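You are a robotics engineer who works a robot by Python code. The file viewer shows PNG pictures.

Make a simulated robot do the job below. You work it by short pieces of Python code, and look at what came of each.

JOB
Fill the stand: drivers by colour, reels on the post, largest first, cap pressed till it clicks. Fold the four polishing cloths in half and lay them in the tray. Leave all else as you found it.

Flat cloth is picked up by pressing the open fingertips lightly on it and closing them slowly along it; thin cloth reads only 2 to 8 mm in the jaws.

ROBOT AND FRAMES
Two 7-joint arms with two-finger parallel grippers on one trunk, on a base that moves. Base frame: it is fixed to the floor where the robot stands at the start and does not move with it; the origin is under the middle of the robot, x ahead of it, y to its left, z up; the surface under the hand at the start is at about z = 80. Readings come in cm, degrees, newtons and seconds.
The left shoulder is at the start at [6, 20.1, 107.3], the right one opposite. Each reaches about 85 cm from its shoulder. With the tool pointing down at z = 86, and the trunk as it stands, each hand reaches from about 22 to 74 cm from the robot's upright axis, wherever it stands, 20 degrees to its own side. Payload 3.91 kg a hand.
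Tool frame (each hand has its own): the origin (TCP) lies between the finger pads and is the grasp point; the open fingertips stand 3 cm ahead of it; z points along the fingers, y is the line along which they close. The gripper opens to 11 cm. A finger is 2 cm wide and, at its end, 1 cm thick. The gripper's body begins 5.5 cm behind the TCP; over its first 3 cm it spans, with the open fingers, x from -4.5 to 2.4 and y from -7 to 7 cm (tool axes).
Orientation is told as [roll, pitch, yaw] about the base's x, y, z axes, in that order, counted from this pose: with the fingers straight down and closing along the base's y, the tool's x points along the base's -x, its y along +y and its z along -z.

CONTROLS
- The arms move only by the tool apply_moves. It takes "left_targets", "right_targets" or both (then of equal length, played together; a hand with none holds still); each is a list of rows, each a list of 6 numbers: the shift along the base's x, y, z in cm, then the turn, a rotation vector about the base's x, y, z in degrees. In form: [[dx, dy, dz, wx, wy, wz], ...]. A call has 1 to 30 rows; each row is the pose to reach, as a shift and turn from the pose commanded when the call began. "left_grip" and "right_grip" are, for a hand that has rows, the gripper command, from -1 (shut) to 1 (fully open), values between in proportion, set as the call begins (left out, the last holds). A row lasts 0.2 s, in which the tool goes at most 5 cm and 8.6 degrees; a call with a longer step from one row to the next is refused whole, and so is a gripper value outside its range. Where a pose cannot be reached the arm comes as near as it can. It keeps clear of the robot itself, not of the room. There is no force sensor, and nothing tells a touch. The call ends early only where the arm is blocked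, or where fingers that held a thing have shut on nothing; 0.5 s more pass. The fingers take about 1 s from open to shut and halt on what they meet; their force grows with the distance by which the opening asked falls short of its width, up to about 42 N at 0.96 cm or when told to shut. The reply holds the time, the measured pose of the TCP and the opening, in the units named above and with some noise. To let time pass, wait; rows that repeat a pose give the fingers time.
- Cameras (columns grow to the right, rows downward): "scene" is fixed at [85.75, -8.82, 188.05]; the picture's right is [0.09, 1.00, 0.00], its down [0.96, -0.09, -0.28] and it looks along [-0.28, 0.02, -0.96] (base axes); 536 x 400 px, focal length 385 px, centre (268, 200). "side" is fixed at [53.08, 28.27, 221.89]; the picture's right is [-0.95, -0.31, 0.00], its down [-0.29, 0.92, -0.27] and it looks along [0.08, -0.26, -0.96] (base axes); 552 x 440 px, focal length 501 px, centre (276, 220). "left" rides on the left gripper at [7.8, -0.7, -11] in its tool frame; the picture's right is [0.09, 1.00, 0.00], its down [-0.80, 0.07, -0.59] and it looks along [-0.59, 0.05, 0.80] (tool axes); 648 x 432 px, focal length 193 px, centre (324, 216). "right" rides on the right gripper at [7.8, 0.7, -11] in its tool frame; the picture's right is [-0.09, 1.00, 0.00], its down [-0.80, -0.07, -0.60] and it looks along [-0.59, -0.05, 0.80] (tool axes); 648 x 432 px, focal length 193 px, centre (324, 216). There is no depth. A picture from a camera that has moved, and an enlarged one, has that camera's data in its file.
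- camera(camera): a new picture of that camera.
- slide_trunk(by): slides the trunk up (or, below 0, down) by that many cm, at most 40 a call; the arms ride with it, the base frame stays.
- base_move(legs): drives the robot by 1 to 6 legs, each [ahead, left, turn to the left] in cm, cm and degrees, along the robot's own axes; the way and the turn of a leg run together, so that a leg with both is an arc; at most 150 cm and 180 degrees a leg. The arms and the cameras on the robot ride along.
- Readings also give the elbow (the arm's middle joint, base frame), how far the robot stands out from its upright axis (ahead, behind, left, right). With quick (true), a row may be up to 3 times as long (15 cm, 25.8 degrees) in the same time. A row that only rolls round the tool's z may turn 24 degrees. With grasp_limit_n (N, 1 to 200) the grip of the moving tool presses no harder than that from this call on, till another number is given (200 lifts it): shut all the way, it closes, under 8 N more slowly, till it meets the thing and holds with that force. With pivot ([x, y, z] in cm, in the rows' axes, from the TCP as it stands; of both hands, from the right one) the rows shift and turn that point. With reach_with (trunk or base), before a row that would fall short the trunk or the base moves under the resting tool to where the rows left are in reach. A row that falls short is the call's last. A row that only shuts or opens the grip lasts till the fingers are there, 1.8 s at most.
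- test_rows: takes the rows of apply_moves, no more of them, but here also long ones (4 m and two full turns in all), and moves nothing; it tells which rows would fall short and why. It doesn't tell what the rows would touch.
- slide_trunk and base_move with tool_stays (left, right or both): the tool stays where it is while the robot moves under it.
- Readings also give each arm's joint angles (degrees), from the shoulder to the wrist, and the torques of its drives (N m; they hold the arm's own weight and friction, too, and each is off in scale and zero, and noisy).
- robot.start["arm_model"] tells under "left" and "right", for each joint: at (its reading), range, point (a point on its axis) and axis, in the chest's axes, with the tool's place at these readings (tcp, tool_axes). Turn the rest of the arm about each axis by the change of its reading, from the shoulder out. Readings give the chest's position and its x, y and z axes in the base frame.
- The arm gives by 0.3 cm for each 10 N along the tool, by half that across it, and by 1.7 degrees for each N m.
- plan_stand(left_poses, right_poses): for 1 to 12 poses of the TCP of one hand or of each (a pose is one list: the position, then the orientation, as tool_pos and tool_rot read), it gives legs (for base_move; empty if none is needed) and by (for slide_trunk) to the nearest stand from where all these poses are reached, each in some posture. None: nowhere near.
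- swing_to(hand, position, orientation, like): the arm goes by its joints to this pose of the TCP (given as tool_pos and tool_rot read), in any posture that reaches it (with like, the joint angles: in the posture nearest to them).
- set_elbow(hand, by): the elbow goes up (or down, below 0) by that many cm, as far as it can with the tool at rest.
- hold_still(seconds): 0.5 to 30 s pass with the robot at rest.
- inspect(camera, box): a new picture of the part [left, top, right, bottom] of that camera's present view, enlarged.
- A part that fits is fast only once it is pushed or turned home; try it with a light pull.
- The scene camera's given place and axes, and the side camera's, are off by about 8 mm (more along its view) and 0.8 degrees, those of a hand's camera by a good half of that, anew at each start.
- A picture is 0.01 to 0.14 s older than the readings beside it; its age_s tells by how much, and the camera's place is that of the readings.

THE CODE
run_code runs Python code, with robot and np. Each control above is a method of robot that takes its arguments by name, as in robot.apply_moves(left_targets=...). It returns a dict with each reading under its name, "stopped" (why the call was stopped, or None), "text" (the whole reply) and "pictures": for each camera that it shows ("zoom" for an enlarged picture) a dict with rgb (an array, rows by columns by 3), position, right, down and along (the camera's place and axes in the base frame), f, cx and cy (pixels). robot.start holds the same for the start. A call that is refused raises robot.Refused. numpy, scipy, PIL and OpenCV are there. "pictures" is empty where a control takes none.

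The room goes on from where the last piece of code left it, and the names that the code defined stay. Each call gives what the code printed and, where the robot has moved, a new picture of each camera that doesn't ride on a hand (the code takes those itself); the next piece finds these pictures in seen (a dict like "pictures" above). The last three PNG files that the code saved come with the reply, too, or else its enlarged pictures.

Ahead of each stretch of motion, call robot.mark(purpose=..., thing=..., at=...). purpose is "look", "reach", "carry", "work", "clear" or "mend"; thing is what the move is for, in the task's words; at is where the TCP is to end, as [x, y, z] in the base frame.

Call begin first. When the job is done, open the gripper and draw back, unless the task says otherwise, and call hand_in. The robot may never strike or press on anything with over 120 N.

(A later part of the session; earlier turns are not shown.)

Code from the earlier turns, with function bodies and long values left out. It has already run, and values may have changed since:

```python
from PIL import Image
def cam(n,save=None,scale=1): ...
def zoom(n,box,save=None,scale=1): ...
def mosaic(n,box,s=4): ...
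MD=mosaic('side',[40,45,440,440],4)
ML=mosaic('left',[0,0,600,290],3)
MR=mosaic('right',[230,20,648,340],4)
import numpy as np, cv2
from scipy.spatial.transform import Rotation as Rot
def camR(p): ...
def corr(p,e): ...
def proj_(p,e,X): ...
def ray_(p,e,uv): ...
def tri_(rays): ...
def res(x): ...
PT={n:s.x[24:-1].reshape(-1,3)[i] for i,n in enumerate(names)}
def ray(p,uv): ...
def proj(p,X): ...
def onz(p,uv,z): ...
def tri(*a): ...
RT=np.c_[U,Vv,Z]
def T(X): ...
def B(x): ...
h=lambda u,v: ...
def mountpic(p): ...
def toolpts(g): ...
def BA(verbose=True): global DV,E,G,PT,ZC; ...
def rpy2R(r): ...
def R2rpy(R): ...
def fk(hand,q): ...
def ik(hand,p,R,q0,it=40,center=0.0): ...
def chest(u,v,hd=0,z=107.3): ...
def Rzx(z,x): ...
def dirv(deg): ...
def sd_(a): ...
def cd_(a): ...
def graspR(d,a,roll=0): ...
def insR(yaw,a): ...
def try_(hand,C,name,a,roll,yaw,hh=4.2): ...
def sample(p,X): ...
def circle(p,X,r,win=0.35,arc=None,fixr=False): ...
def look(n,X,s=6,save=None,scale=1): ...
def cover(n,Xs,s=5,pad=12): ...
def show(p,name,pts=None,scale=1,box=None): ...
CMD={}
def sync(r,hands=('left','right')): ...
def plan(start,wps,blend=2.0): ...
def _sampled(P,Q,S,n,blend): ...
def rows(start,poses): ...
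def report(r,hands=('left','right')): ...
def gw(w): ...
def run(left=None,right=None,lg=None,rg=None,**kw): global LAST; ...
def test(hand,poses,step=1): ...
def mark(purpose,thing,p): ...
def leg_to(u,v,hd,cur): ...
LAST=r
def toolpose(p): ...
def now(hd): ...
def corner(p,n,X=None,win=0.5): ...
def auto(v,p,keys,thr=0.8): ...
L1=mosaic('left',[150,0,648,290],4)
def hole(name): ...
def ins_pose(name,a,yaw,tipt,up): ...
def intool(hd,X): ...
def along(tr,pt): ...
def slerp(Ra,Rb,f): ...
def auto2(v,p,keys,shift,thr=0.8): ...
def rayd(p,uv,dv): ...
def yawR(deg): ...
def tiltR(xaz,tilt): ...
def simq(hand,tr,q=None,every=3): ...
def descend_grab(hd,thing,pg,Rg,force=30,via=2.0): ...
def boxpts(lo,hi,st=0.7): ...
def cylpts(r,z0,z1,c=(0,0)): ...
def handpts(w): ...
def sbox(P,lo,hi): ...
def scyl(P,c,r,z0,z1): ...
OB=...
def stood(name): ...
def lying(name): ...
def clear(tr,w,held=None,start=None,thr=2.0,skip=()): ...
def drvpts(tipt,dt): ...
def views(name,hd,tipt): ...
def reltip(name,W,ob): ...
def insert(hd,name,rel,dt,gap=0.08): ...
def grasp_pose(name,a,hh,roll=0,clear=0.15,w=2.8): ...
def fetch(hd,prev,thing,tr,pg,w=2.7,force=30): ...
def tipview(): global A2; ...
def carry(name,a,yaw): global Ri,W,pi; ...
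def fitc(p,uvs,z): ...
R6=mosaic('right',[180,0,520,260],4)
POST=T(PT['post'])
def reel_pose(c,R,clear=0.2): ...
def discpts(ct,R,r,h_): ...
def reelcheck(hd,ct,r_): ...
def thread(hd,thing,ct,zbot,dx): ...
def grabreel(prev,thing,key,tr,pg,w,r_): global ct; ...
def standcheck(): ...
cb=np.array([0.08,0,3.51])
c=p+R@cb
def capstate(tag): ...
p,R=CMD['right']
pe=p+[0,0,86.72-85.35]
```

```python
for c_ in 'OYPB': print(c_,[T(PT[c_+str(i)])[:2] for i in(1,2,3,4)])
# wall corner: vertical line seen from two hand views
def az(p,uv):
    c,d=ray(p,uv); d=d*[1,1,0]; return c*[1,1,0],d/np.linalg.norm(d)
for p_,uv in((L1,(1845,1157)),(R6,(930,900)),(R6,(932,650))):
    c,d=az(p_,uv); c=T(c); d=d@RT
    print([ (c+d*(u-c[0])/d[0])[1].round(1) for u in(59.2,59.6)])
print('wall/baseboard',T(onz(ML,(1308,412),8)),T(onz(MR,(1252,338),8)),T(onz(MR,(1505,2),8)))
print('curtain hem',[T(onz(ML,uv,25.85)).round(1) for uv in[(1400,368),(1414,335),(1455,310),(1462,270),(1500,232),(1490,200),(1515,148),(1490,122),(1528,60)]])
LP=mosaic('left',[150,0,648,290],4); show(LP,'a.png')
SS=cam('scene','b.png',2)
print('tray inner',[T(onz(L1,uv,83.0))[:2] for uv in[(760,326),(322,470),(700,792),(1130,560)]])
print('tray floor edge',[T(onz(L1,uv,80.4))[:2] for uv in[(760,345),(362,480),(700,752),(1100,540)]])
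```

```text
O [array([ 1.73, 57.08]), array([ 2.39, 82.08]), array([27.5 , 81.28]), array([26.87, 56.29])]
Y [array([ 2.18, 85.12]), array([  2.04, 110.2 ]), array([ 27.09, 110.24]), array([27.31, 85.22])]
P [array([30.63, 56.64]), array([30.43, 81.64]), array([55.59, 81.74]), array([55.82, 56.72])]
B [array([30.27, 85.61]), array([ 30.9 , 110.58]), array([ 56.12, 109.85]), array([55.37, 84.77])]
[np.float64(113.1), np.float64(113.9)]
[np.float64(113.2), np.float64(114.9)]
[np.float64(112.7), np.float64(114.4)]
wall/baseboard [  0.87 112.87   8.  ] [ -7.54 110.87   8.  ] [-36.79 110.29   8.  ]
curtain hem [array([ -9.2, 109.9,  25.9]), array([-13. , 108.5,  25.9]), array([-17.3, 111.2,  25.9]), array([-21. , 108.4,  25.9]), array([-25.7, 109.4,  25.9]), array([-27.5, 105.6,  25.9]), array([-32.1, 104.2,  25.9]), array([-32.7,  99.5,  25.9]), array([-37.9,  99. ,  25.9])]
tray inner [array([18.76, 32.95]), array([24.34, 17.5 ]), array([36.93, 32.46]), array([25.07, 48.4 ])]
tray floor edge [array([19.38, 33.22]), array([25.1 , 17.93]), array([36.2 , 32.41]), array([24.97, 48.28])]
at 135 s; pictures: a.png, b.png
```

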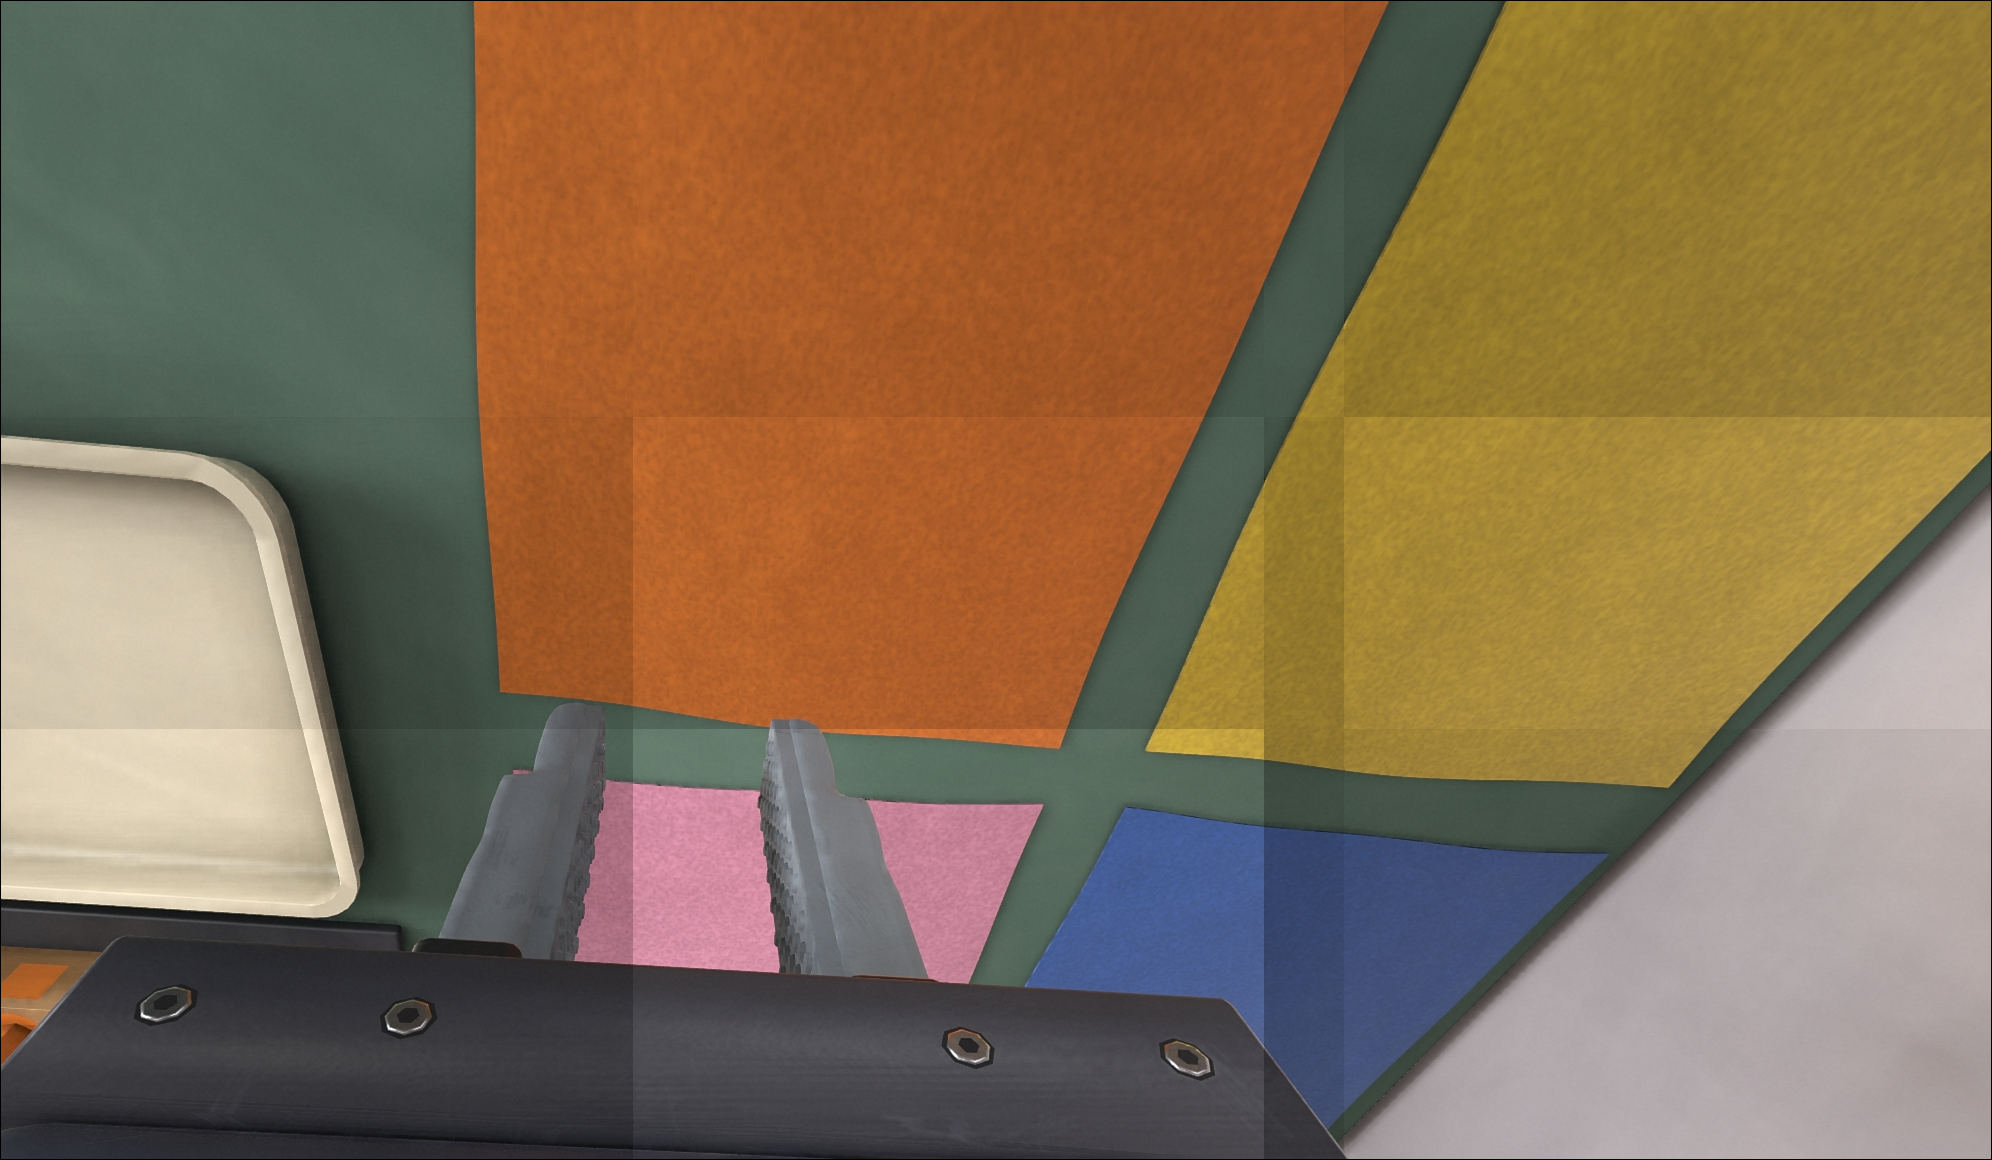

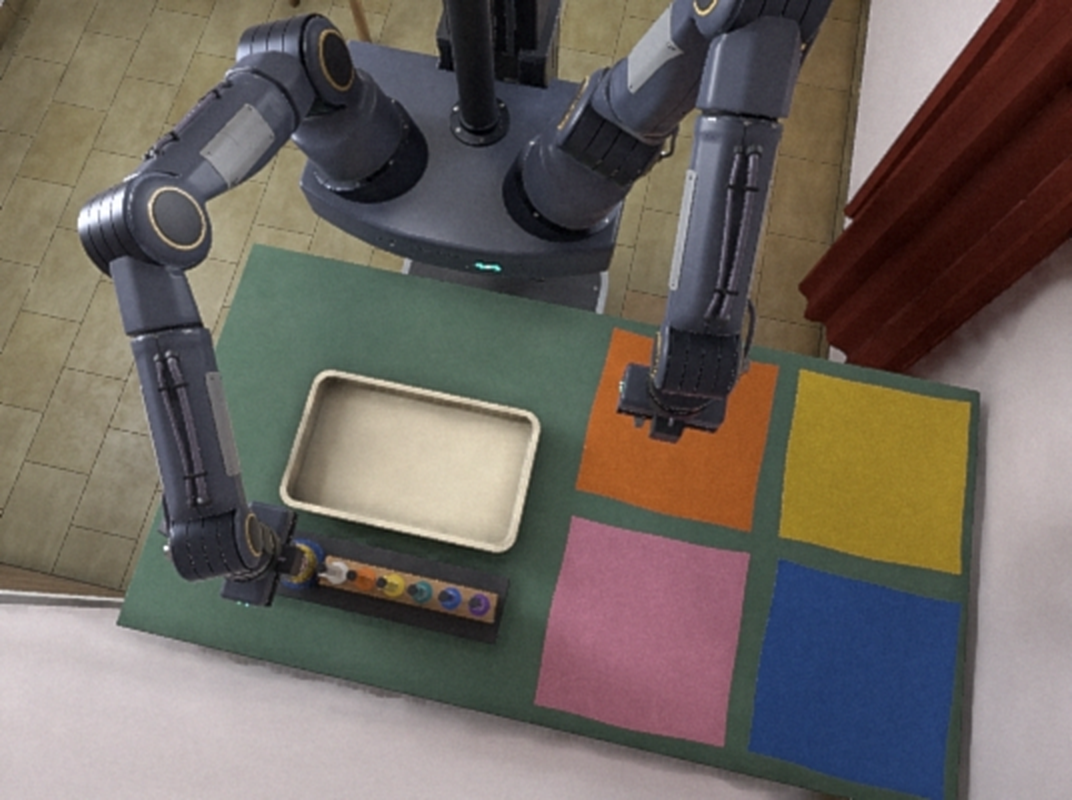

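```python
CS=mosaic('scene',[370,0,536,200],4); show(CS,'a.png')
show(ML,'b.png',None,2,[1300,0,1800,480])
CL=cam('left','c.png',2); CL['name']='left'
```

```text
at 135 s; pictures: a.png, b.png, c.png
```

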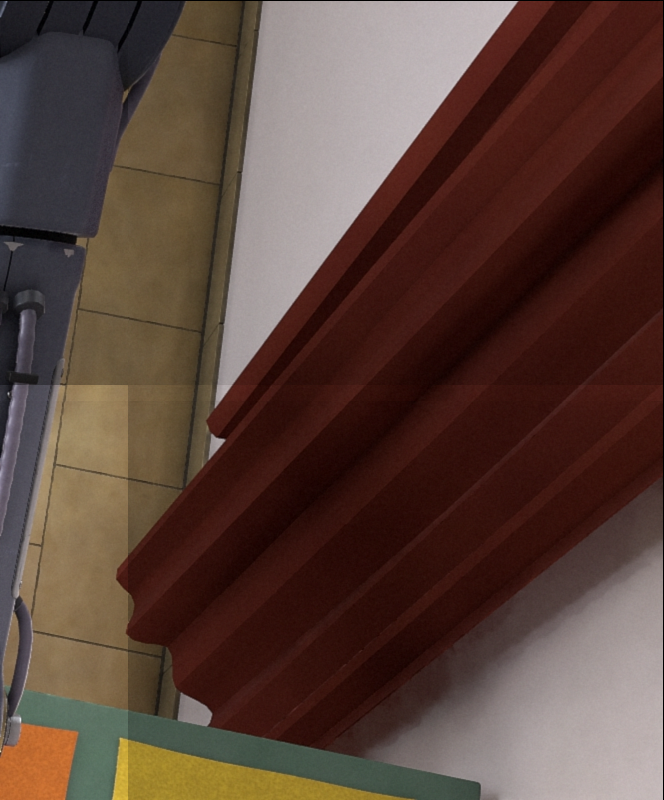

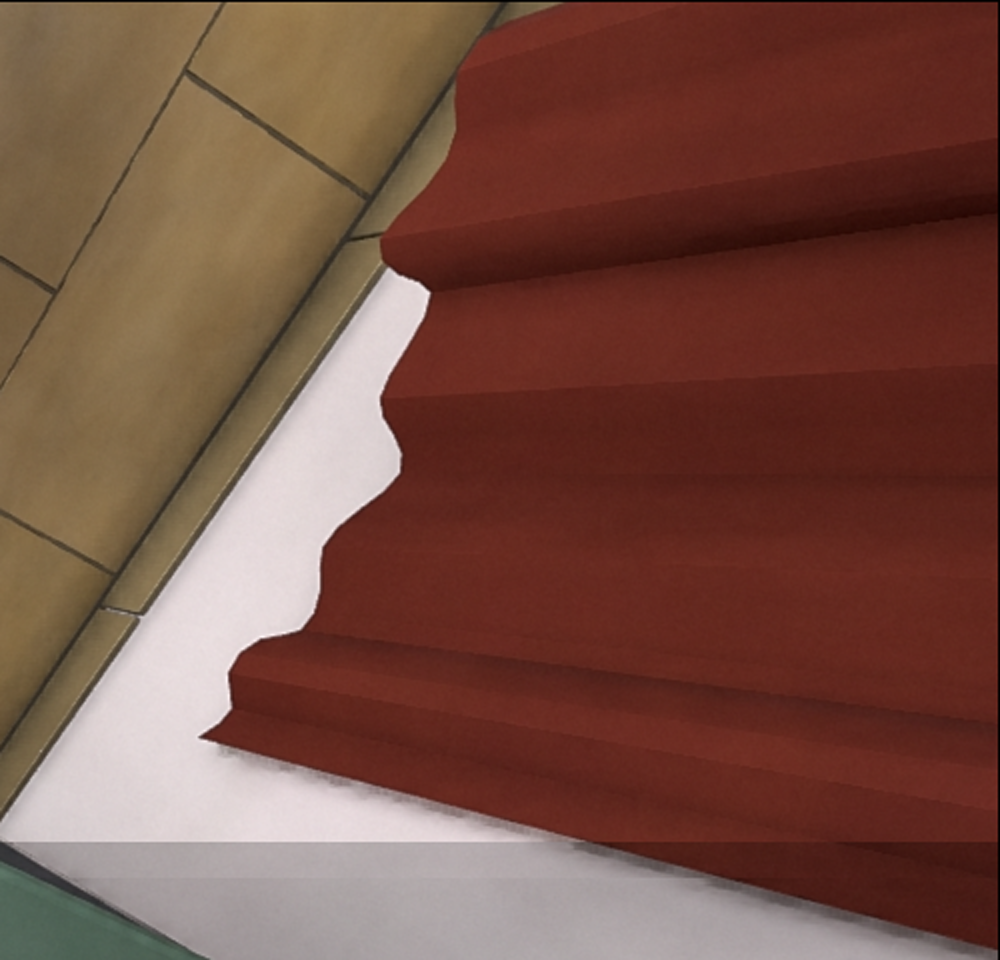

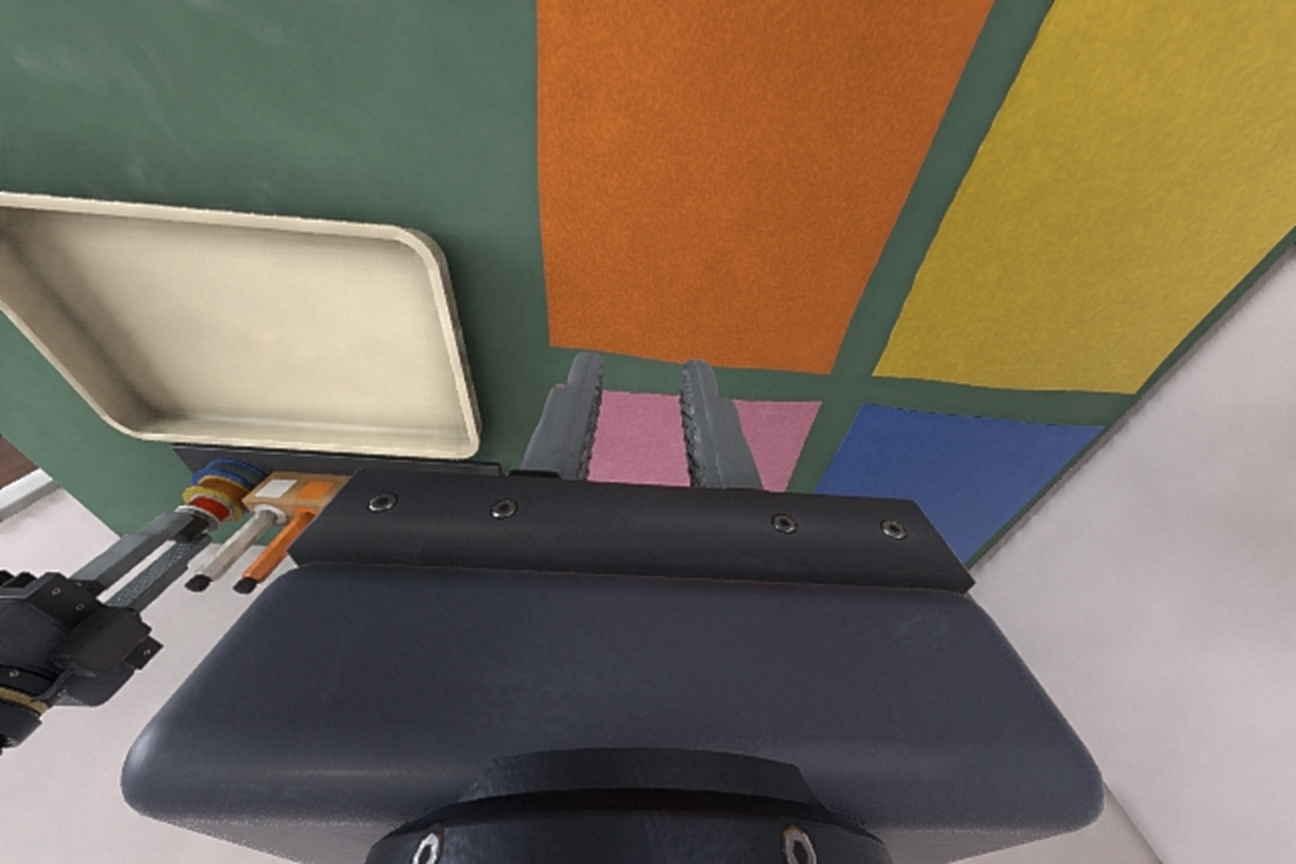

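```python
for a_,b_ in(((117,575),(1530,35)),((127,634),(1490,122)),((175,685),(1490,200)),((168,648),(1515,146))):
    rs=[ray(CS,a_),ray(ML,b_)]; X=tri_(rs); print(T(X),np.linalg.norm(np.cross(X-rs[0][0],rs[0][1])).round(2))
    # fold line higher up
for a_,b_ in(((117,575),(1530,35)),((520,268),(1795,70)),((530,395),(1795,182))):
    (c1,d1),(c2,d2)=az(CS,a_),az(ML,b_); print('plan view',T(tri_([(c1,d1),(c2,d2)]+[]))[:2])
print('base half width',onz(MD,(1330,1350),25),onz(MD,(1590,1425),25),onz(MD,(1330,1350),30))
```

```text
[-39.63  97.84  25.41] 0.13
[-32.96 100.03  24.95] 0.01
[-27.66 105.86  25.46] 0.05
[-32.75 105.09  24.06] 0.07
plan view [-39.49  97.76]
plan view [-36.36 106.62]
plan view [-30.36 111.19]
base half width [15.68 23.82 25.  ] [-8.98 22.83 25.  ] [16.62 23.93 30.  ]
at 135 s; pictures: none, as the robot has not moved
```

```python
def pinch(c_,inR=3.3,inL=3.3):
    c=[T(PT[c_+str(i)]) for i in(1,2,3,4)]; mR=(c[0]+c[3])/2; mL=(c[1]+c[2])/2; e=(mL-mR)*[1,1,0]; e/=np.linalg.norm(e)
    pr=mR+inR*e; pl=mL-inL*e; pr[2]=pl[2]=83.0
    return pl,pr,tiltR(np.degrees(np.arctan2(-e[1],-e[0])),0)
def lean(deg): # fingers lean toward +u, closing along u
    return Rot.from_rotvec([0,-np.radians(deg),0]).as_matrix()@tiltR(270,0)
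def segd(a0,a1,b0,b1):
    s=np.linspace(0,1,15)[:,None]; A=a0+(a1-a0)*s;Bq=b0+(b1-b0)*s
    return np.linalg.norm(A[:,None]-Bq[None],axis=2).min()
def sim2(C,trL,trR,qL,qR,tag=''):
    mx=-99;md=99;me=0
    for (pl,Rl),(pr,Rr_) in zip(trL,trR):
        qL,e1=ik('left',pl-C,Rl,qL); qR,e2=ik('right',pr-C,Rr_,qR)
        a=fk('left',qL)[2]+C; b=fk('right',qR)[2]+C
        sa=[(a[1],a[3]),(a[3],a[5]),(a[5],pl)];sb=[(b[1],b[3]),(b[3],b[5]),(b[5],pr)]
        md=min(md,min(segd(*x,*y) for x in sa for y in sb)); mx=max(mx,a[3][1]); me=max(me,e1,e2)
    print(tag,'L',qL.round(0),a[3].round(0),'R',qR.round(0),b[3].round(0),'max Lelbow v %.0f gap %.1f err %.2f'%(mx,md,me))
    return qL,qR
def pair(sL,sR,wL,wR,blend=1.6):
    "same timing for both hands"
    S=[0.];PL=[sL[0]];QL=[sL[1]];PR=[sR[0]];QR=[sR[1]]
    for a_,b_ in zip(wL,wR):
        v=a_[2] if len(a_)>2 else 4.5
        ds=max(np.linalg.norm(a_[0]-PL[-1])/v,np.linalg.norm(b_[0]-PR[-1])/v,np.degrees(Rot.from_matrix(a_[1]@QL[-1].T).magnitude())/8.2,np.degrees(Rot.from_matrix(b_[1]@QR[-1].T).magnitude())/8.2,1e-3)
        S.append(S[-1]+ds);PL.append(np.array(a_[0],float));QL.append(a_[1]);PR.append(np.array(b_[0],float));QR.append(b_[1])
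    n=int(np.ceil(S[-1]+blend-1e-6)); S=np.array(S)*((n-blend)/S[-1])
    return _sampled(np.array(PL),QL,S,n,blend),_sampled(np.array(PR),QR,S,n,blend)
C0=np.array([-19,31.5,107.3]); C1_=np.array([-12.5,70,111.3])
qL=np.array(LAST['left_joint angles']);qR=np.array(LAST['right_joint angles'])
pl,pr,Rp=pinch('O'); up=np.array([0,0,8.])
sL,sR=now('left'),now('right')
tL,tR=pair(sL,sR,[(pl+up,Rp)],[(pr+up-(C1_-C0),Rp)]); qL,qR=sim2(C0,tL,tR,qL,qR,'prep')
for f in np.linspace(0,1,12): qL,e=ik('left',pl+up-(C0+(C1_-C0)*f),Rp,qL)
sL,sR=(pl+up,Rp),(pr+up,Rp)
for c_ in 'OYPB':
    pl,pr,Rp=pinch(c_,3.0,4.2 if c_ in 'YB' else 3.3); sep=np.linalg.norm(pl-pr)
    tL,tR=pair(sL,sR,[(pl+up,Rp),(pl,Rp)],[(pr+up,Rp),(pr,Rp)]); qL,qR=sim2(C1_,tL,tR,qL,qR,c_+' pinch')
    f=lambda u,z,s:np.array([u,33.3+s*sep/2,z])
    tL,tR=pair((pl,Rp),(pr,Rp),[(pl+2*up,Rp),(f(34,98,1),lean(10))],[(pr+2*up,Rp),(f(34,98,-1),lean(10))]); qL,qR=sim2(C1_,tL,tR,qL,qR,c_+' over ')
    tL,tR=pair(tL[-1],tR[-1],[(f(23,84.5,1),lean(30))],[(f(23,84.5,-1),lean(30))]); qL,qR=sim2(C1_,tL,tR,qL,qR,c_+' laid ')
    tL,tR=pair(tL[-1],tR[-1],[(f(19,92,1),lean(20))],[(f(19,92,-1),lean(20))]); qL,qR=sim2(C1_,tL,tR,qL,qR,c_+' up   ')
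    sL,sR=tL[-1],tR[-1]
```

```text
prep L [  6.  26. -43. 107.   4.  40.  41.] [  1.  64. 135.] R [-26.  35.  -2. 138. -49.  23. -16.] [  4.  10. 136.] max Lelbow v 64 gap 36.9 err 0.01
O pinch L [-42.  58. -21. 133.  22.   0.  95.] [ 15.  78. 135.] R [-43.  59. -26. 136. -62.  -5.  -0.] [ 14.  62. 135.] max Lelbow v 80 gap 15.9 err 0.00
O over  L [-65.  84. -40.  42.  22.  70. 134.] [  8.  63. 125.] R [  36.   28.    7.   90.  -22.   45. -109.] [  6.  31. 136.] max Lelbow v 83 gap 18.2 err 0.01
O laid  L [-92.  94. -44.  73.  24.  34. 150.] [ -8.  58. 120.] R [  75.   37.   24.  118.  -21.   -4. -133.] [ -1.  22. 130.] max Lelbow v 62 gap 7.1 err 0.01
O up    L [-91.  81. -41.  76.  23.  45. 145.] [ -7.  61. 128.] R [  75.   19.   26.  121.  -17.   14. -131.] [ -4.  29. 138.] max Lelbow v 61 gap 7.8 err 0.00
Y pinch L [ 16.  37. -27. 130.  -3.   4.  57.] [ 13. 105. 135.] R [-70.  75. -16.  94.  12.  31. -39.] [  5.  76. 130.] max Lelbow v 105 gap 11.2 err 0.01
Y over  L [-59.  82. -23.  40.   3.  69. 141.] [ 10.  65. 126.] R [  10.   30.  -28.   91.    4.   43. -127.] [ 10.  37. 138.] max Lelbow v 104 gap 16.3 err 0.01
Y laid  L [-85.  90. -32.  72.  -1.  33. 166.] [ -4.  59. 123.] R [  78.   38.   29.  118.   16.   -5. -171.] [ -2.  22. 129.] max Lelbow v 65 gap 10.1 err 0.01
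Y up    L [-83.  77. -26.  75.   1.  43. 159.] [ -3.  62. 130.] R [  53.   17.    1.  122.   16.   14. -161.] [ -1.  31. 139.] max Lelbow v 62 gap 10.6 err 0.00
P pinch L [-21.  69. -19.  75.  -3.  42. 106.] [ 23.  84. 127.] R [-25.  71. -30.  76.  13.  42. -88.] [ 22.  59. 127.] max Lelbow v 85 gap 13.1 err 0.01
P over  L [-58.  80. -18.  42.  -2.  69. 142.] [ 11.  66. 126.] R [   6.   31.  -35.   90.   10.   43. -132.] [ 11.  38. 138.] max Lelbow v 86 gap 16.6 err 0.01
P laid  L [-84.  89. -30.  73.  -6.  32. 170.] [ -3.  59. 124.] R [  78.   38.   29.  118.   16.   -4. -171.] [ -2.  22. 129.] max Lelbow v 65 gap 10.8 err 0.01
P up    L [-81.  75. -23.  76.  -4.  43. 162.] [ -2.  63. 131.] R [  54.   18.    2.  121.   16.   14. -161.] [ -1.  31. 139.] max Lelbow v 63 gap 11.3 err 0.00
B pinch L [ 13.  59. -12.  71. -13.  45.  79.] [ 22. 102. 125.] R [-42.  99. -37.  28.  24.  70. -57.] [ 18.  73. 114.] max Lelbow v 102 gap 13.7 err 0.01
B over  L [-55.  81.  -9.  40. -12.  70. 146.] [ 12.  67. 126.] R [   1.   33.  -42.   91.   17.   44. -136.] [ 12.  40. 138.] max Lelbow v 102 gap 15.4 err 0.01
B laid  L [-83.  89. -29.  72.  -8.  33. 171.] [ -3.  59. 124.] R [  78.   38.   29.  118.   16.   -5. -171.] [ -2.  22. 129.] max Lelbow v 66 gap 11.0 err 0.01
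B up    L [-81.  75. -22.  75.  -6.  44. 164.] [ -1.  63. 130.] R [  53.   17.    1.  122.   16.   14. -161.] [ -1.  31. 139.] max Lelbow v 63 gap 11.5 err 0.00
at 135 s; pictures: none, as the robot has not moved
```

```python
for v0 in (53,57):
    C1_=np.array([-13,v0,111.3]); print('----',v0)
    qL=np.array(LAST['left_joint angles']);qR=np.array(LAST['right_joint angles'])
    pl,pr,Rp=pinch('O')
    sL,sR=now('left'),now('right')
    tL,tR=pair(sL,sR,[(pl+up-(C1_-C0),Rp)],[(pr+up-(C1_-C0),Rp)]); qL,qR=sim2(C0,tL,tR,qL,qR,'prep')
    sL,sR=(pl+up,Rp),(pr+up,Rp)
    for c_ in 'OYP':
        pl,pr,Rp=pinch(c_,3.0,4.2 if c_ in 'YB' else 3.3); sep=np.linalg.norm(pl-pr)
        tL,tR=pair(sL,sR,[(pl+up,Rp),(pl,Rp)],[(pr+up,Rp),(pr,Rp)]); qL,qR=sim2(C1_,tL,tR,qL,qR,c_+' pinch')
        f=lambda u,z,s:np.array([u,33.3+s*sep/2,z])
        tL,tR=pair((pl,Rp),(pr,Rp),[(pl+2*up,Rp),(f(34,98,1),lean(10))],[(pr+2*up,Rp),(f(34,98,-1),lean(10))]); qL,qR=sim2(C1_,tL,tR,qL,qR,c_+' over ')
        tL,tR=pair(tL[-1],tR[-1],[(f(23,84.5,1),lean(30))],[(f(23,84.5,-1),lean(30))]); qL,qR=sim2(C1_,tL,tR,qL,qR,c_+' laid ')
        tL,tR=pair(tL[-1],tR[-1],[(f(19,92,1),lean(20))],[(f(19,92,-1),lean(20))]); qL,qR=sim2(C1_,tL,tR,qL,qR,c_+' up   ')
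        sL,sR=tL[-1],tR[-1]
```

```text
---- 53
prep L [-24.  28. -42. 139.  -6.  15.  82.] [  1.  56. 138.] R [-43.  51.   8. 116. -36.  34.  -6.] [  6.  21. 133.] max Lelbow v 62 gap 18.4 err 0.01
O pinch L [ -7.  45. -28. 137.  -3.  -3.  79.] [ 17.  79. 135.] R [-46.  64.  -0. 115. -42.  21.  -1.] [ 14.  49. 133.] max Lelbow v 79 gap 18.6 err 0.00
O over  L [-61.  62. -35.  82.  12.  48. 121.] [  7.  54. 135.] R [ 13.  26.   5. 106. -33.  39. -77.] [  7.  19. 139.] max Lelbow v 79 gap 18.7 err 0.01
O laid  L [-85.  79. -36. 109.  20.   4. 139.] [ -4.  44. 128.] R [-14.  57. -50. 138. -36. -47. -66.] [ 20.  33. 131.] max Lelbow v 54 gap 10.6 err 0.01
O up    L [-86.  63. -37. 113.  17.  20. 135.] [ -5.  50. 136.] R [-23.  27. -53. 142. -61. -13. -53.] [  7.  28. 142.] max Lelbow v 50 gap 11.0 err 0.00
Y pinch L [ 46.  36. -15. 104.  -6.  24.  39.] [  7.  96. 132.] R [-67.  94.  -3.  46.  -5.  59. -20.] [  6.  63. 120.] max Lelbow v 96 gap 14.6 err 0.01
Y over  L [-39.  56.   2.  82. -31.  52. 149.] [ 15.  63. 135.] R [ -4.  27. -16. 106. -18.  36. -88.] [  8.  24. 140.] max Lelbow v 95 gap 14.5 err 0.01
Y laid  L [-83.  78. -34. 109. -14.   5. 171.] [ -3.  45. 129.] R [ -1.  47. -33. 138. -24. -39. -87.] [ 18.  25. 133.] max Lelbow v 63 gap 13.4 err 0.01
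Y up    L [-77.  58. -25. 112. -16.  21. 164.] [ -1.  53. 138.] R [-12.  22. -38. 143. -28.  -7. -87.] [  5.  25. 142.] max Lelbow v 53 gap 14.1 err 0.00
P pinch L [  4.  60.  -8.  76. -20.  43.  97.] [ 22.  81. 126.] R [-33.  82. -19.  55.   1.  53. -63.] [ 21.  48. 122.] max Lelbow v 81 gap 17.9 err 0.01
P over  L [-44.  56.  -7.  82. -22.  49. 143.] [ 13.  62. 136.] R [-12.  29. -27. 106.  -8.  35. -97.] [  9.  26. 140.] max Lelbow v 81 gap 18.7 err 0.00
P laid  L [-83.  78. -34. 109. -14.   4. 171.] [ -3.  45. 129.] R [  12.   43.  -20.  138.  -15.  -35. -103.] [ 15.  20. 133.] max Lelbow v 61 gap 15.1 err 0.01
P up    L [-77.  58. -25. 113. -16.  20. 164.] [ -1.  53. 138.] R [  -4.   20.  -31.  142.   -9.   -6. -108.] [  4.  23. 141.] max Lelbow v 53 gap 15.8 err 0.01
---- 57
prep L [-32.  31. -39. 141.  -5.  14.  91.] [  1.  53. 138.] R [-40.  48.   6. 122. -38.  31.  -8.] [  6.  19. 134.] max Lelbow v 62 gap 18.4 err 0.01
O pinch L [-16.  49. -27. 138.  -3.  -4.  88.] [ 17.  78. 135.] R [-45.  62.  -4. 121. -45.  16.  -1.] [ 14.  51. 134.] max Lelbow v 79 gap 18.6 err 0.00
O over  L [-62.  66. -34.  75.  12.  52. 125.] [  7.  57. 134.] R [ 19.  26.   5. 103. -30.  40. -85.] [  7.  22. 138.] max Lelbow v 81 gap 18.7 err 0.01
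O laid  L [-87.  82. -37. 102.  17.  11. 144.] [ -6.  47. 127.] R [  4.  46. -39. 134. -38. -38. -80.] [ 17.  27. 133.] max Lelbow v 56 gap 11.3 err 0.01
O up    L [-87.  66. -36. 105.  15.  26. 140.] [ -6.  53. 135.] R [  7.  18. -29. 139. -59.  -4. -66.] [  3.  25. 141.] max Lelbow v 53 gap 11.9 err 0.01
Y pinch L [ 41.  35. -17. 111.  -8.  19.  44.] [  7.  99. 133.] R [-70.  88. -12.  60.   6.  51. -26.] [  4.  67. 123.] max Lelbow v 99 gap 14.1 err 0.01
Y over  L [-42.  61.   2.  74. -29.  55. 150.] [ 15.  64. 134.] R [  -5.   28.  -25.  104.   -8.   36. -101.] [  8.  28. 140.] max Lelbow v 98 gap 14.1 err 0.00
Y laid  L [-83.  80. -32. 101. -12.  11. 171.] [ -3.  48. 128.] R [  28.   38.  -10.  134.  -16.  -29. -113.] [ 11.  19. 133.] max Lelbow v 64 gap 14.2 err 0.01
Y up    L [-78.  62. -24. 104. -13.  26. 163.] [ -1.  55. 136.] R [  13.   17.  -21.  139.   -9.   -2. -116.] [  2.  24. 141.] max Lelbow v 55 gap 14.9 err 0.01
P pinch L [ -2.  62. -10.  77. -17.  42. 101.] [ 23.  82. 127.] R [-36.  81. -33.  62.  19.  51. -76.] [ 20.  54. 123.] max Lelbow v 82 gap 17.9 err 0.01
P over  L [-48.  61.  -9.  75. -18.  52. 143.] [ 13.  62. 134.] R [ -17.   32.  -42.  103.    9.   36. -116.] [ 10.  32. 140.] max Lelbow v 83 gap 18.1 err 0.00
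P laid  L [-83.  80. -32. 102. -13.  11. 171.] [ -3.  48. 128.] R [  46.   38.    9.  134.   -0.  -27. -136.] [  7.  14. 131.] max Lelbow v 62 gap 15.0 err 0.01
P up    L [-78.  62. -24. 105. -13.  25. 164.] [ -1.  55. 136.] R [  18.   17.  -16.  138.   19.   -2. -145.] [  2.  23. 141.] max Lelbow v 55 gap 15.7 err 0.00
at 135 s; pictures: none, as the robot has not moved
```

```python
for v0,ln in ((52,18),(56,18)):
    C1_=np.array([-19,v0,107.3]); print('----',v0)
    qL=np.array(LAST['left_joint angles']);qR=np.array(LAST['right_joint angles'])
    pl,pr,Rp=pinch('O')
    sL,sR=now('left'),now('right')
    tL,tR=pair(sL,sR,[(pl+up-(C1_-C0),Rp)],[(pr+up-(C1_-C0),Rp)]); qL,qR=sim2(C0,tL,tR,qL,qR,'prep')
    sL,sR=(pl+up,Rp),(pr+up,Rp)
    for c_ in 'OYP':
        pl,pr,Rp=pinch(c_,3.0,4.2 if c_ in 'YB' else 3.3); sep=np.linalg.norm(pl-pr)
        tL,tR=pair(sL,sR,[(pl+up,Rp),(pl,Rp)],[(pr+up,Rp),(pr,Rp)]); qL,qR=sim2(C1_,tL,tR,qL,qR,c_+' pinch')
        f=lambda u,z,s:np.array([u,33.3+s*sep/2,z])
        tL,tR=pair((pl,Rp),(pr,Rp),[(pl+2*up,Rp),(f(34,98,1),lean(0))],[(pr+2*up,Rp),(f(34,98,-1),lean(0))]); qL,qR=sim2(C1_,tL,tR,qL,qR,c_+' over ')
        tL,tR=pair(tL[-1],tR[-1],[(f(23,84.5,1),lean(ln))],[(f(23,84.5,-1),lean(ln))]); qL,qR=sim2(C1_,tL,tR,qL,qR,c_+' laid ')
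        tL,tR=pair(tL[-1],tR[-1],[(f(20,92,1),lean(10))],[(f(20,92,-1),lean(10))]); qL,qR=sim2(C1_,tL,tR,qL,qR,c_+' up   ')
        sL,sR=tL[-1],tR[-1]
```

```text
---- 52
prep L [-27.  24. -42. 127.  -7.  30.  83.] [ -1.  56. 138.] R [-36.  49.  11. 105. -32.  46. -17.] [  7.  18. 133.] max Lelbow v 62 gap 18.4 err 0.01
O pinch L [-13.  39. -32. 127.  -1.  14.  77.] [  7.  77. 134.] R [-37.  60.   6. 106. -38.  34. -13.] [ 10.  43. 129.] max Lelbow v 77 gap 18.6 err 0.00
O over  L [-47.  65. -30.  58.  10.  71. 117.] [  8.  56. 128.] R [ 10.  36.   9.  82. -28.  64. -80.] [  6.  19. 132.] max Lelbow v 78 gap 18.7 err 0.00
O laid  L [-66.  68. -33.  99.  11.  21. 128.] [ -1.  50. 129.] R [ -3.  36. -23. 123. -56.   1. -51.] [  7.  24. 133.] max Lelbow v 56 gap 18.7 err 0.01
O up    L [-68.  56. -33.  99.  10.  38. 127.] [ -3.  54. 134.] R [ 16.  19.   5. 123. -41.  30. -68.] [ -2.  18. 136.] max Lelbow v 54 gap 18.7 err 0.01
Y pinch L [ 29.  38. -30.  95.  10.  35.  32.] [  5.  91. 129.] R [-56.  98.  20.  29. -32.  73. -19.] [  5.  60. 112.] max Lelbow v 91 gap 15.0 err 0.01
Y over  L [-43.  64. -20.  57.   1.  71. 122.] [  9.  58. 128.] R [ 14.  36.  16.  82. -33.  66. -77.] [  6.  18. 131.] max Lelbow v 90 gap 14.0 err 0.01
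Y laid  L [-63.  67. -28.  99.  -2.  21. 140.] [  1.  51. 129.] R [ -3.  36. -22. 123. -71.   2. -35.] [  7.  24. 133.] max Lelbow v 58 gap 17.8 err 0.01
Y up    L [-63.  54. -25.  99.  -1.  38. 136.] [ -1.  56. 134.] R [ 21.  20.  12. 123. -45.  31. -64.] [ -3.  17. 136.] max Lelbow v 56 gap 17.8 err 0.01
P pinch L [ -2.  65. -20.  59.  -2.  56.  85.] [ 17.  76. 121.] R [-19.  89.  18.  29. -39.  75. -55.] [ 19.  42. 112.] max Lelbow v 76 gap 17.9 err 0.01
P over  L [-42.  63. -18.  58.  -1.  71. 123.] [  9.  59. 129.] R [ 18.  37.  20.  82. -35.  67. -76.] [  6.  17. 131.] max Lelbow v 76 gap 18.7 err 0.01
P laid  L [-62.  66. -27.  99.  -5.  21. 142.] [  1.  51. 130.] R [  3.  35. -16. 123. -82.   5. -27.] [  6.  22. 133.] max Lelbow v 58 gap 18.7 err 0.01
P up    L [-62.  54. -23.  99.  -4.  37. 138.] [ -0.  57. 134.] R [ 24.  20.  14. 123. -46.  32. -64.] [ -3.  17. 136.] max Lelbow v 57 gap 18.7 err 0.01
---- 56
prep L [-33.  26. -40. 128.  -7.  30.  91.] [ -1.  54. 139.] R [-33.  45.  11. 111. -34.  43. -19.] [  7.  15. 134.] max Lelbow v 62 gap 18.4 err 0.01
O pinch L [-20.  41. -31. 128.  -1.  13.  85.] [  8.  78. 134.] R [-34.  56.   4. 112. -40.  31. -14.] [ 10.  44. 130.] max Lelbow v 79 gap 18.6 err 0.00
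O over  L [-48.  70. -28.  50.  10.  75. 121.] [  8.  58. 126.] R [ 14.  35.   8.  80. -27.  65. -86.] [  6.  22. 132.] max Lelbow v 81 gap 18.7 err 0.01
O laid  L [-69.  72. -32.  92.  10.  26. 133.] [ -1.  52. 128.] R [ 11.  33. -14. 120. -48.   5. -67.] [  5.  23. 133.] max Lelbow v 58 gap 18.7 err 0.01
O up    L [-70.  60. -31.  92.  10.  41. 131.] [ -3.  56. 133.] R [ 23.  18.   5. 121. -36.  30. -80.] [ -3.  21. 136.] max Lelbow v 56 gap 18.7 err 0.00
Y pinch L [ 24.  36. -31. 102.   8.  31.  37.] [  5.  93. 130.] R [-52.  89.  18.  48. -32.  64. -15.] [  7.  61. 117.] max Lelbow v 93 gap 15.8 err 0.01
Y over  L [-45.  69. -19.  49.   2.  76. 125.] [  9.  60. 126.] R [ 18.  36.  14.  80. -31.  66. -83.] [  6.  21. 131.] max Lelbow v 93 gap 15.0 err 0.01
Y laid  L [-65.  70. -27.  92.  -2.  26. 143.] [  0.  53. 128.] R [ 12.  33. -12. 121. -58.   5. -57.] [  5.  23. 133.] max Lelbow v 59 gap 17.8 err 0.01
Y up    L [-65.  59. -24.  92.  -1.  41. 139.] [ -1.  58. 133.] R [ 28.  19.  12. 121. -40.  31. -75.] [ -4.  20. 136.] max Lelbow v 58 gap 17.8 err 0.01
P pinch L [ -6.  66. -20.  60.  -2.  55.  89.] [ 17.  78. 121.] R [-15.  83.  17.  39. -38.  70. -55.] [ 19.  43. 114.] max Lelbow v 78 gap 17.9 err 0.01
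P over  L [-44.  68. -18.  50.   0.  75. 125.] [  9.  60. 127.] R [ 21.  36.  19.  80. -34.  67. -82.] [  5.  20. 131.] max Lelbow v 78 gap 18.7 err 0.01
P laid  L [-64.  69. -26.  92.  -4.  26. 144.] [  0.  54. 128.] R [ 16.  32.  -8. 120. -65.   7. -52.] [  4.  22. 133.] max Lelbow v 60 gap 18.7 err 0.01
P up    L [-64.  58. -22.  92.  -3.  41. 140.] [ -1.  58. 133.] R [ 32.  19.  17. 121. -42.  32. -75.] [ -4.  20. 135.] max Lelbow v 58 gap 18.7 err 0.01
at 135 s; pictures: none, as the robot has not moved
```

```python
OB['cap']=lambda P:scyl(P,POST,1.1,86,88.4)
CMD['left']=now('left')
p,R=now('right')
mark('clear','cap',p+[0,0,0.3])
run(right=[CMD['right']],rg=3.5)
CMD['right']=now('right'); p,R=CMD['right']
pl,pr,Rp=pinch('O',3.2,3.2); sh=np.array([-0.5,24.5,0]); up=np.array([0,0,7.])
trR=plan(CMD['right'],[(p+[0,-0.3,3],R,2.2),(p+[-4,0,5],R),(pr+up-sh,Rp)],1.7)
trL=plan(CMD['left'],[(pl+up-sh,Rp,4.5,7.5)],1.7)
clear(trR,5.2,None,CMD['right']); clear(trL,5.2,None,CMD['left'])
n=max(len(trL),len(trR))
rr=robot.test_rows(left_targets=rows(CMD['left'],trL+[trL[-1]]*(n-len(trL))),right_targets=rows(CMD['right'],trR+[trR[-1]]*(n-len(trR)))); print(rr['text'])
if 'every' in rr['text']:
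    mark('reach','orange cloth',pr)
    r=run(left=trL,right=trR,lg=5.2,rg=5.2)
    if not r['stopped']:
        r=robot.base_move(legs=[[-0.5,24.5,0]]); LAST=r; print(r['stopped'],T([*r['robot x, y, heading'][:2],0]),r['robot x, y, heading'],r['stands out'])
        for hd in('left','right'): CMD[hd]=now(hd); print(hd,CMD[hd][0])
        look('side',B([45,35,86]),3,'a.png',2)
```

```text
t 136.1 stopped None trunk [-51.7, 7.3]
  right [45.23 22.22 90.31] err [-0.03  0.04  0.08] [-0.02 -0.11  0.01] w 3.48 q [-6.5, 67.2, 11.7, 49.5, -32.0, 71.2, -66.1] elbow [ 18.08  10.05 121.  ] tq [-6.45, -18.12, 2.03, -4.96, 0.01, 0.0, 0.01]
rows 11 clear: {('fingers', 'rw'): (1.56, 0.3), ('fingers', 'cap'): (1.43, 0.3)}
rows 14 clear: {}
every row is in reach
t 139.4 stopped None trunk [-51.7, 7.3]
  left [15.42 53.96 90.11] err [ 0.06 -0.02  0.11] [-0.19  0.41 -0.16] w 5.16 q [-31.5, 27.8, -39.8, 128.2, -5.3, 28.5, 88.4] elbow [  0.6   53.97 138.2 ] tq [-2.3, -3.84, 0.98, -1.75, 0.22, -0.11, -0.13]
  right [14.77 35.38 89.9 ] err [-0.11  0.   -0.1 ] [-0.01 -0.3  -0.06] w 5.19 q [-32.6, 46.4, 10.5, 111.6, -35.8, 41.8, -17.0] elbow [  7.73  15.59 133.7 ] tq [-3.2, -12.19, 2.16, -3.57, 0.03, -0.01, -0.01]
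None [-19.39  55.29   0.  ] [22.95, 11.46, -16.9] [40.0, 29.0, 30.0, 30.0]
left [14.95 78.11 89.94]
right [14.38 59.46 89.97]
at 141 s; pictures: scene, side, a.png
```

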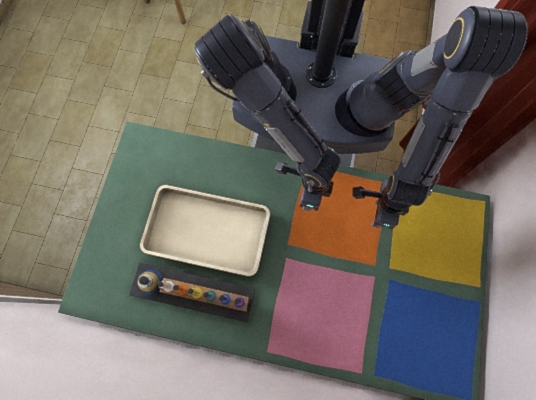

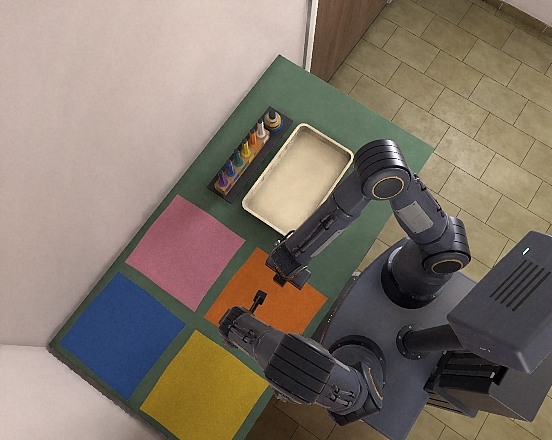

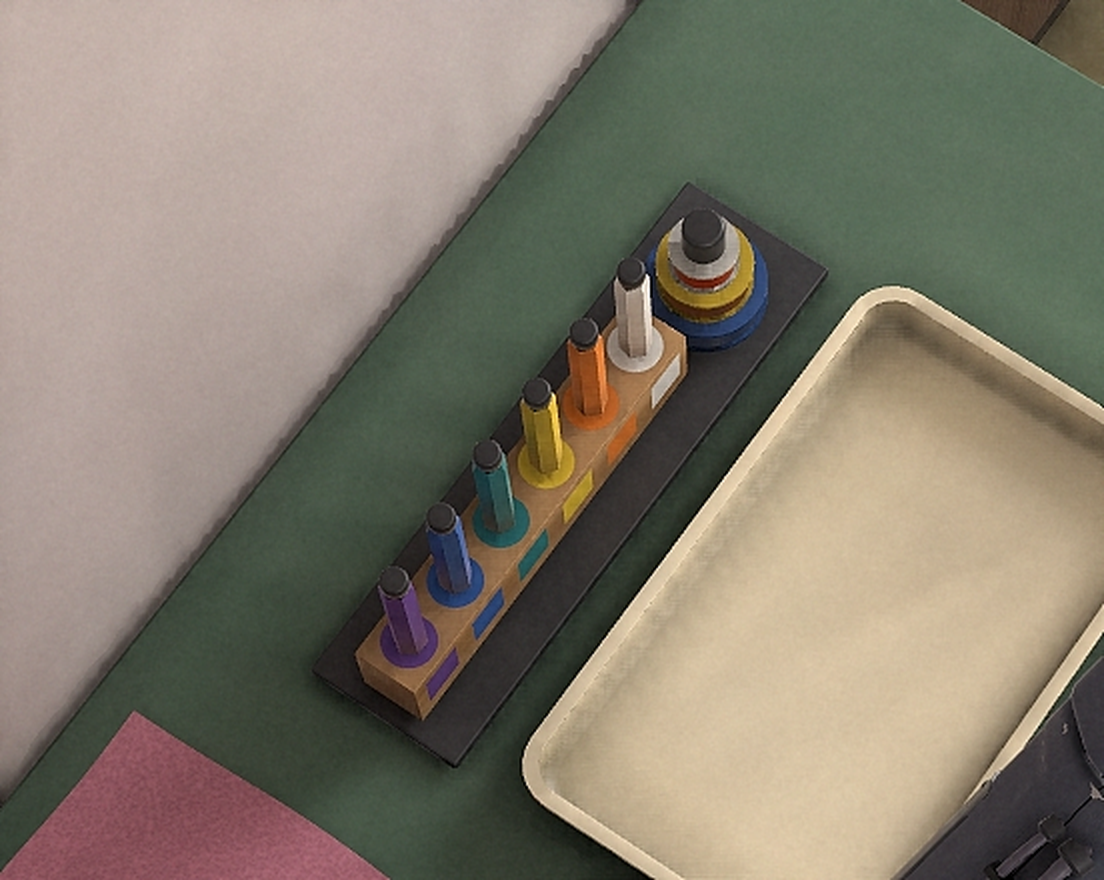

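```python
def two(wL,wR,blend=1.5,**kw):
    tL,tR=pair(CMD['left'],CMD['right'],wL,wR,blend)
    r=run(left=tL,right=tR,**kw)
    for hd in('left','right'):
        p,R=now(hd); print(' ',hd,'true',p,'off',p-CMD[hd][0],np.degrees(Rot.from_matrix(R@CMD[hd][1].T).as_rotvec()))
    return r
mark('reach','orange cloth',pr)
dz=lambda z:np.array([0,0,z])
two([(pl+dz(0.6),Rp,2.5)],[(pr+dz(0.6),Rp,2.5)])
for hd in('left','right'): CMD[hd]=now(hd)
two([(pl+dz(-0.06),Rp,0.4)],[(pr+dz(-0.06),Rp,0.4)],1.0)
def handviews(s=3,box=[170,60,480,280]):
    a_=mosaic('left',box,s);b_=mosaic('right',box,s); Image.fromarray(np.hstack([a_['rgb'],b_['rgb']])).save('a.png'); return a_,b_
handviews()
```

```text
t 142.9 stopped None trunk [-51.7, 7.3]
  left [14.87 78.37 83.72] err [ 0.01 -0.11  0.12] [-0.1   0.1  -0.36] w 5.16 q [-20.1, 39.0, -32.3, 128.7, -1.0, 14.8, 83.6] elbow [  6.79  77.68 134.5 ] tq [-2.87, -5.75, 0.58, -0.89, 0.18, -0.05, -0.11]
  right [14.3  59.83 83.59] err [-0.08 -0.05 -0.01] [ 0.1  -0.   -0.06] w 5.19 q [-34.0, 55.9, 5.6, 111.1, -40.4, 32.4, -13.0] elbow [  9.83  43.5  130.5 ] tq [-3.64, -13.52, 1.84, -2.51, 0.02, -0.01, 0.01]
  left true [14.85 78.44 83.6 ] off [-0.02 -0.04 -0.  ] [-0.11  0.02 -0.32]
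  right true [14.39 59.84 83.64] off [ 0.01 -0.04  0.04] [ 0.07 -0.02 -0.08]
t 143.9 stopped None trunk [-51.7, 7.3]
  left [14.9  78.45 83.15] err [ 0.03 -0.03  0.21] [0.   0.1  0.24] w 5.16 q [-19.2, 40.2, -31.7, 128.4, -0.5, 13.8, 83.6] elbow [  7.4   77.76 134.  ] tq [-3.04, -5.69, 0.9, -0.83, 0.1, -0.39, -0.14]
  right [14.27 59.89 83.11] err [-0.11  0.01  0.17] [ 0.2  -0.01 -0.06] w 5.19 q [-34.1, 56.7, 5.2, 110.9, -40.8, 31.6, -12.7] elbow [ 10.06  43.78 130.2 ] tq [-2.27, -11.58, 1.38, -1.99, 0.06, 0.11, -0.03]
  left true [14.88 78.5  83.02] off [0.01 0.02 0.08] [-0.07  0.05  0.26]
  right true [14.36 59.9  83.15] off [-0.02  0.02  0.21] [ 0.14 -0.02 -0.07]
at 144 s; pictures: scene, side, a.png
```

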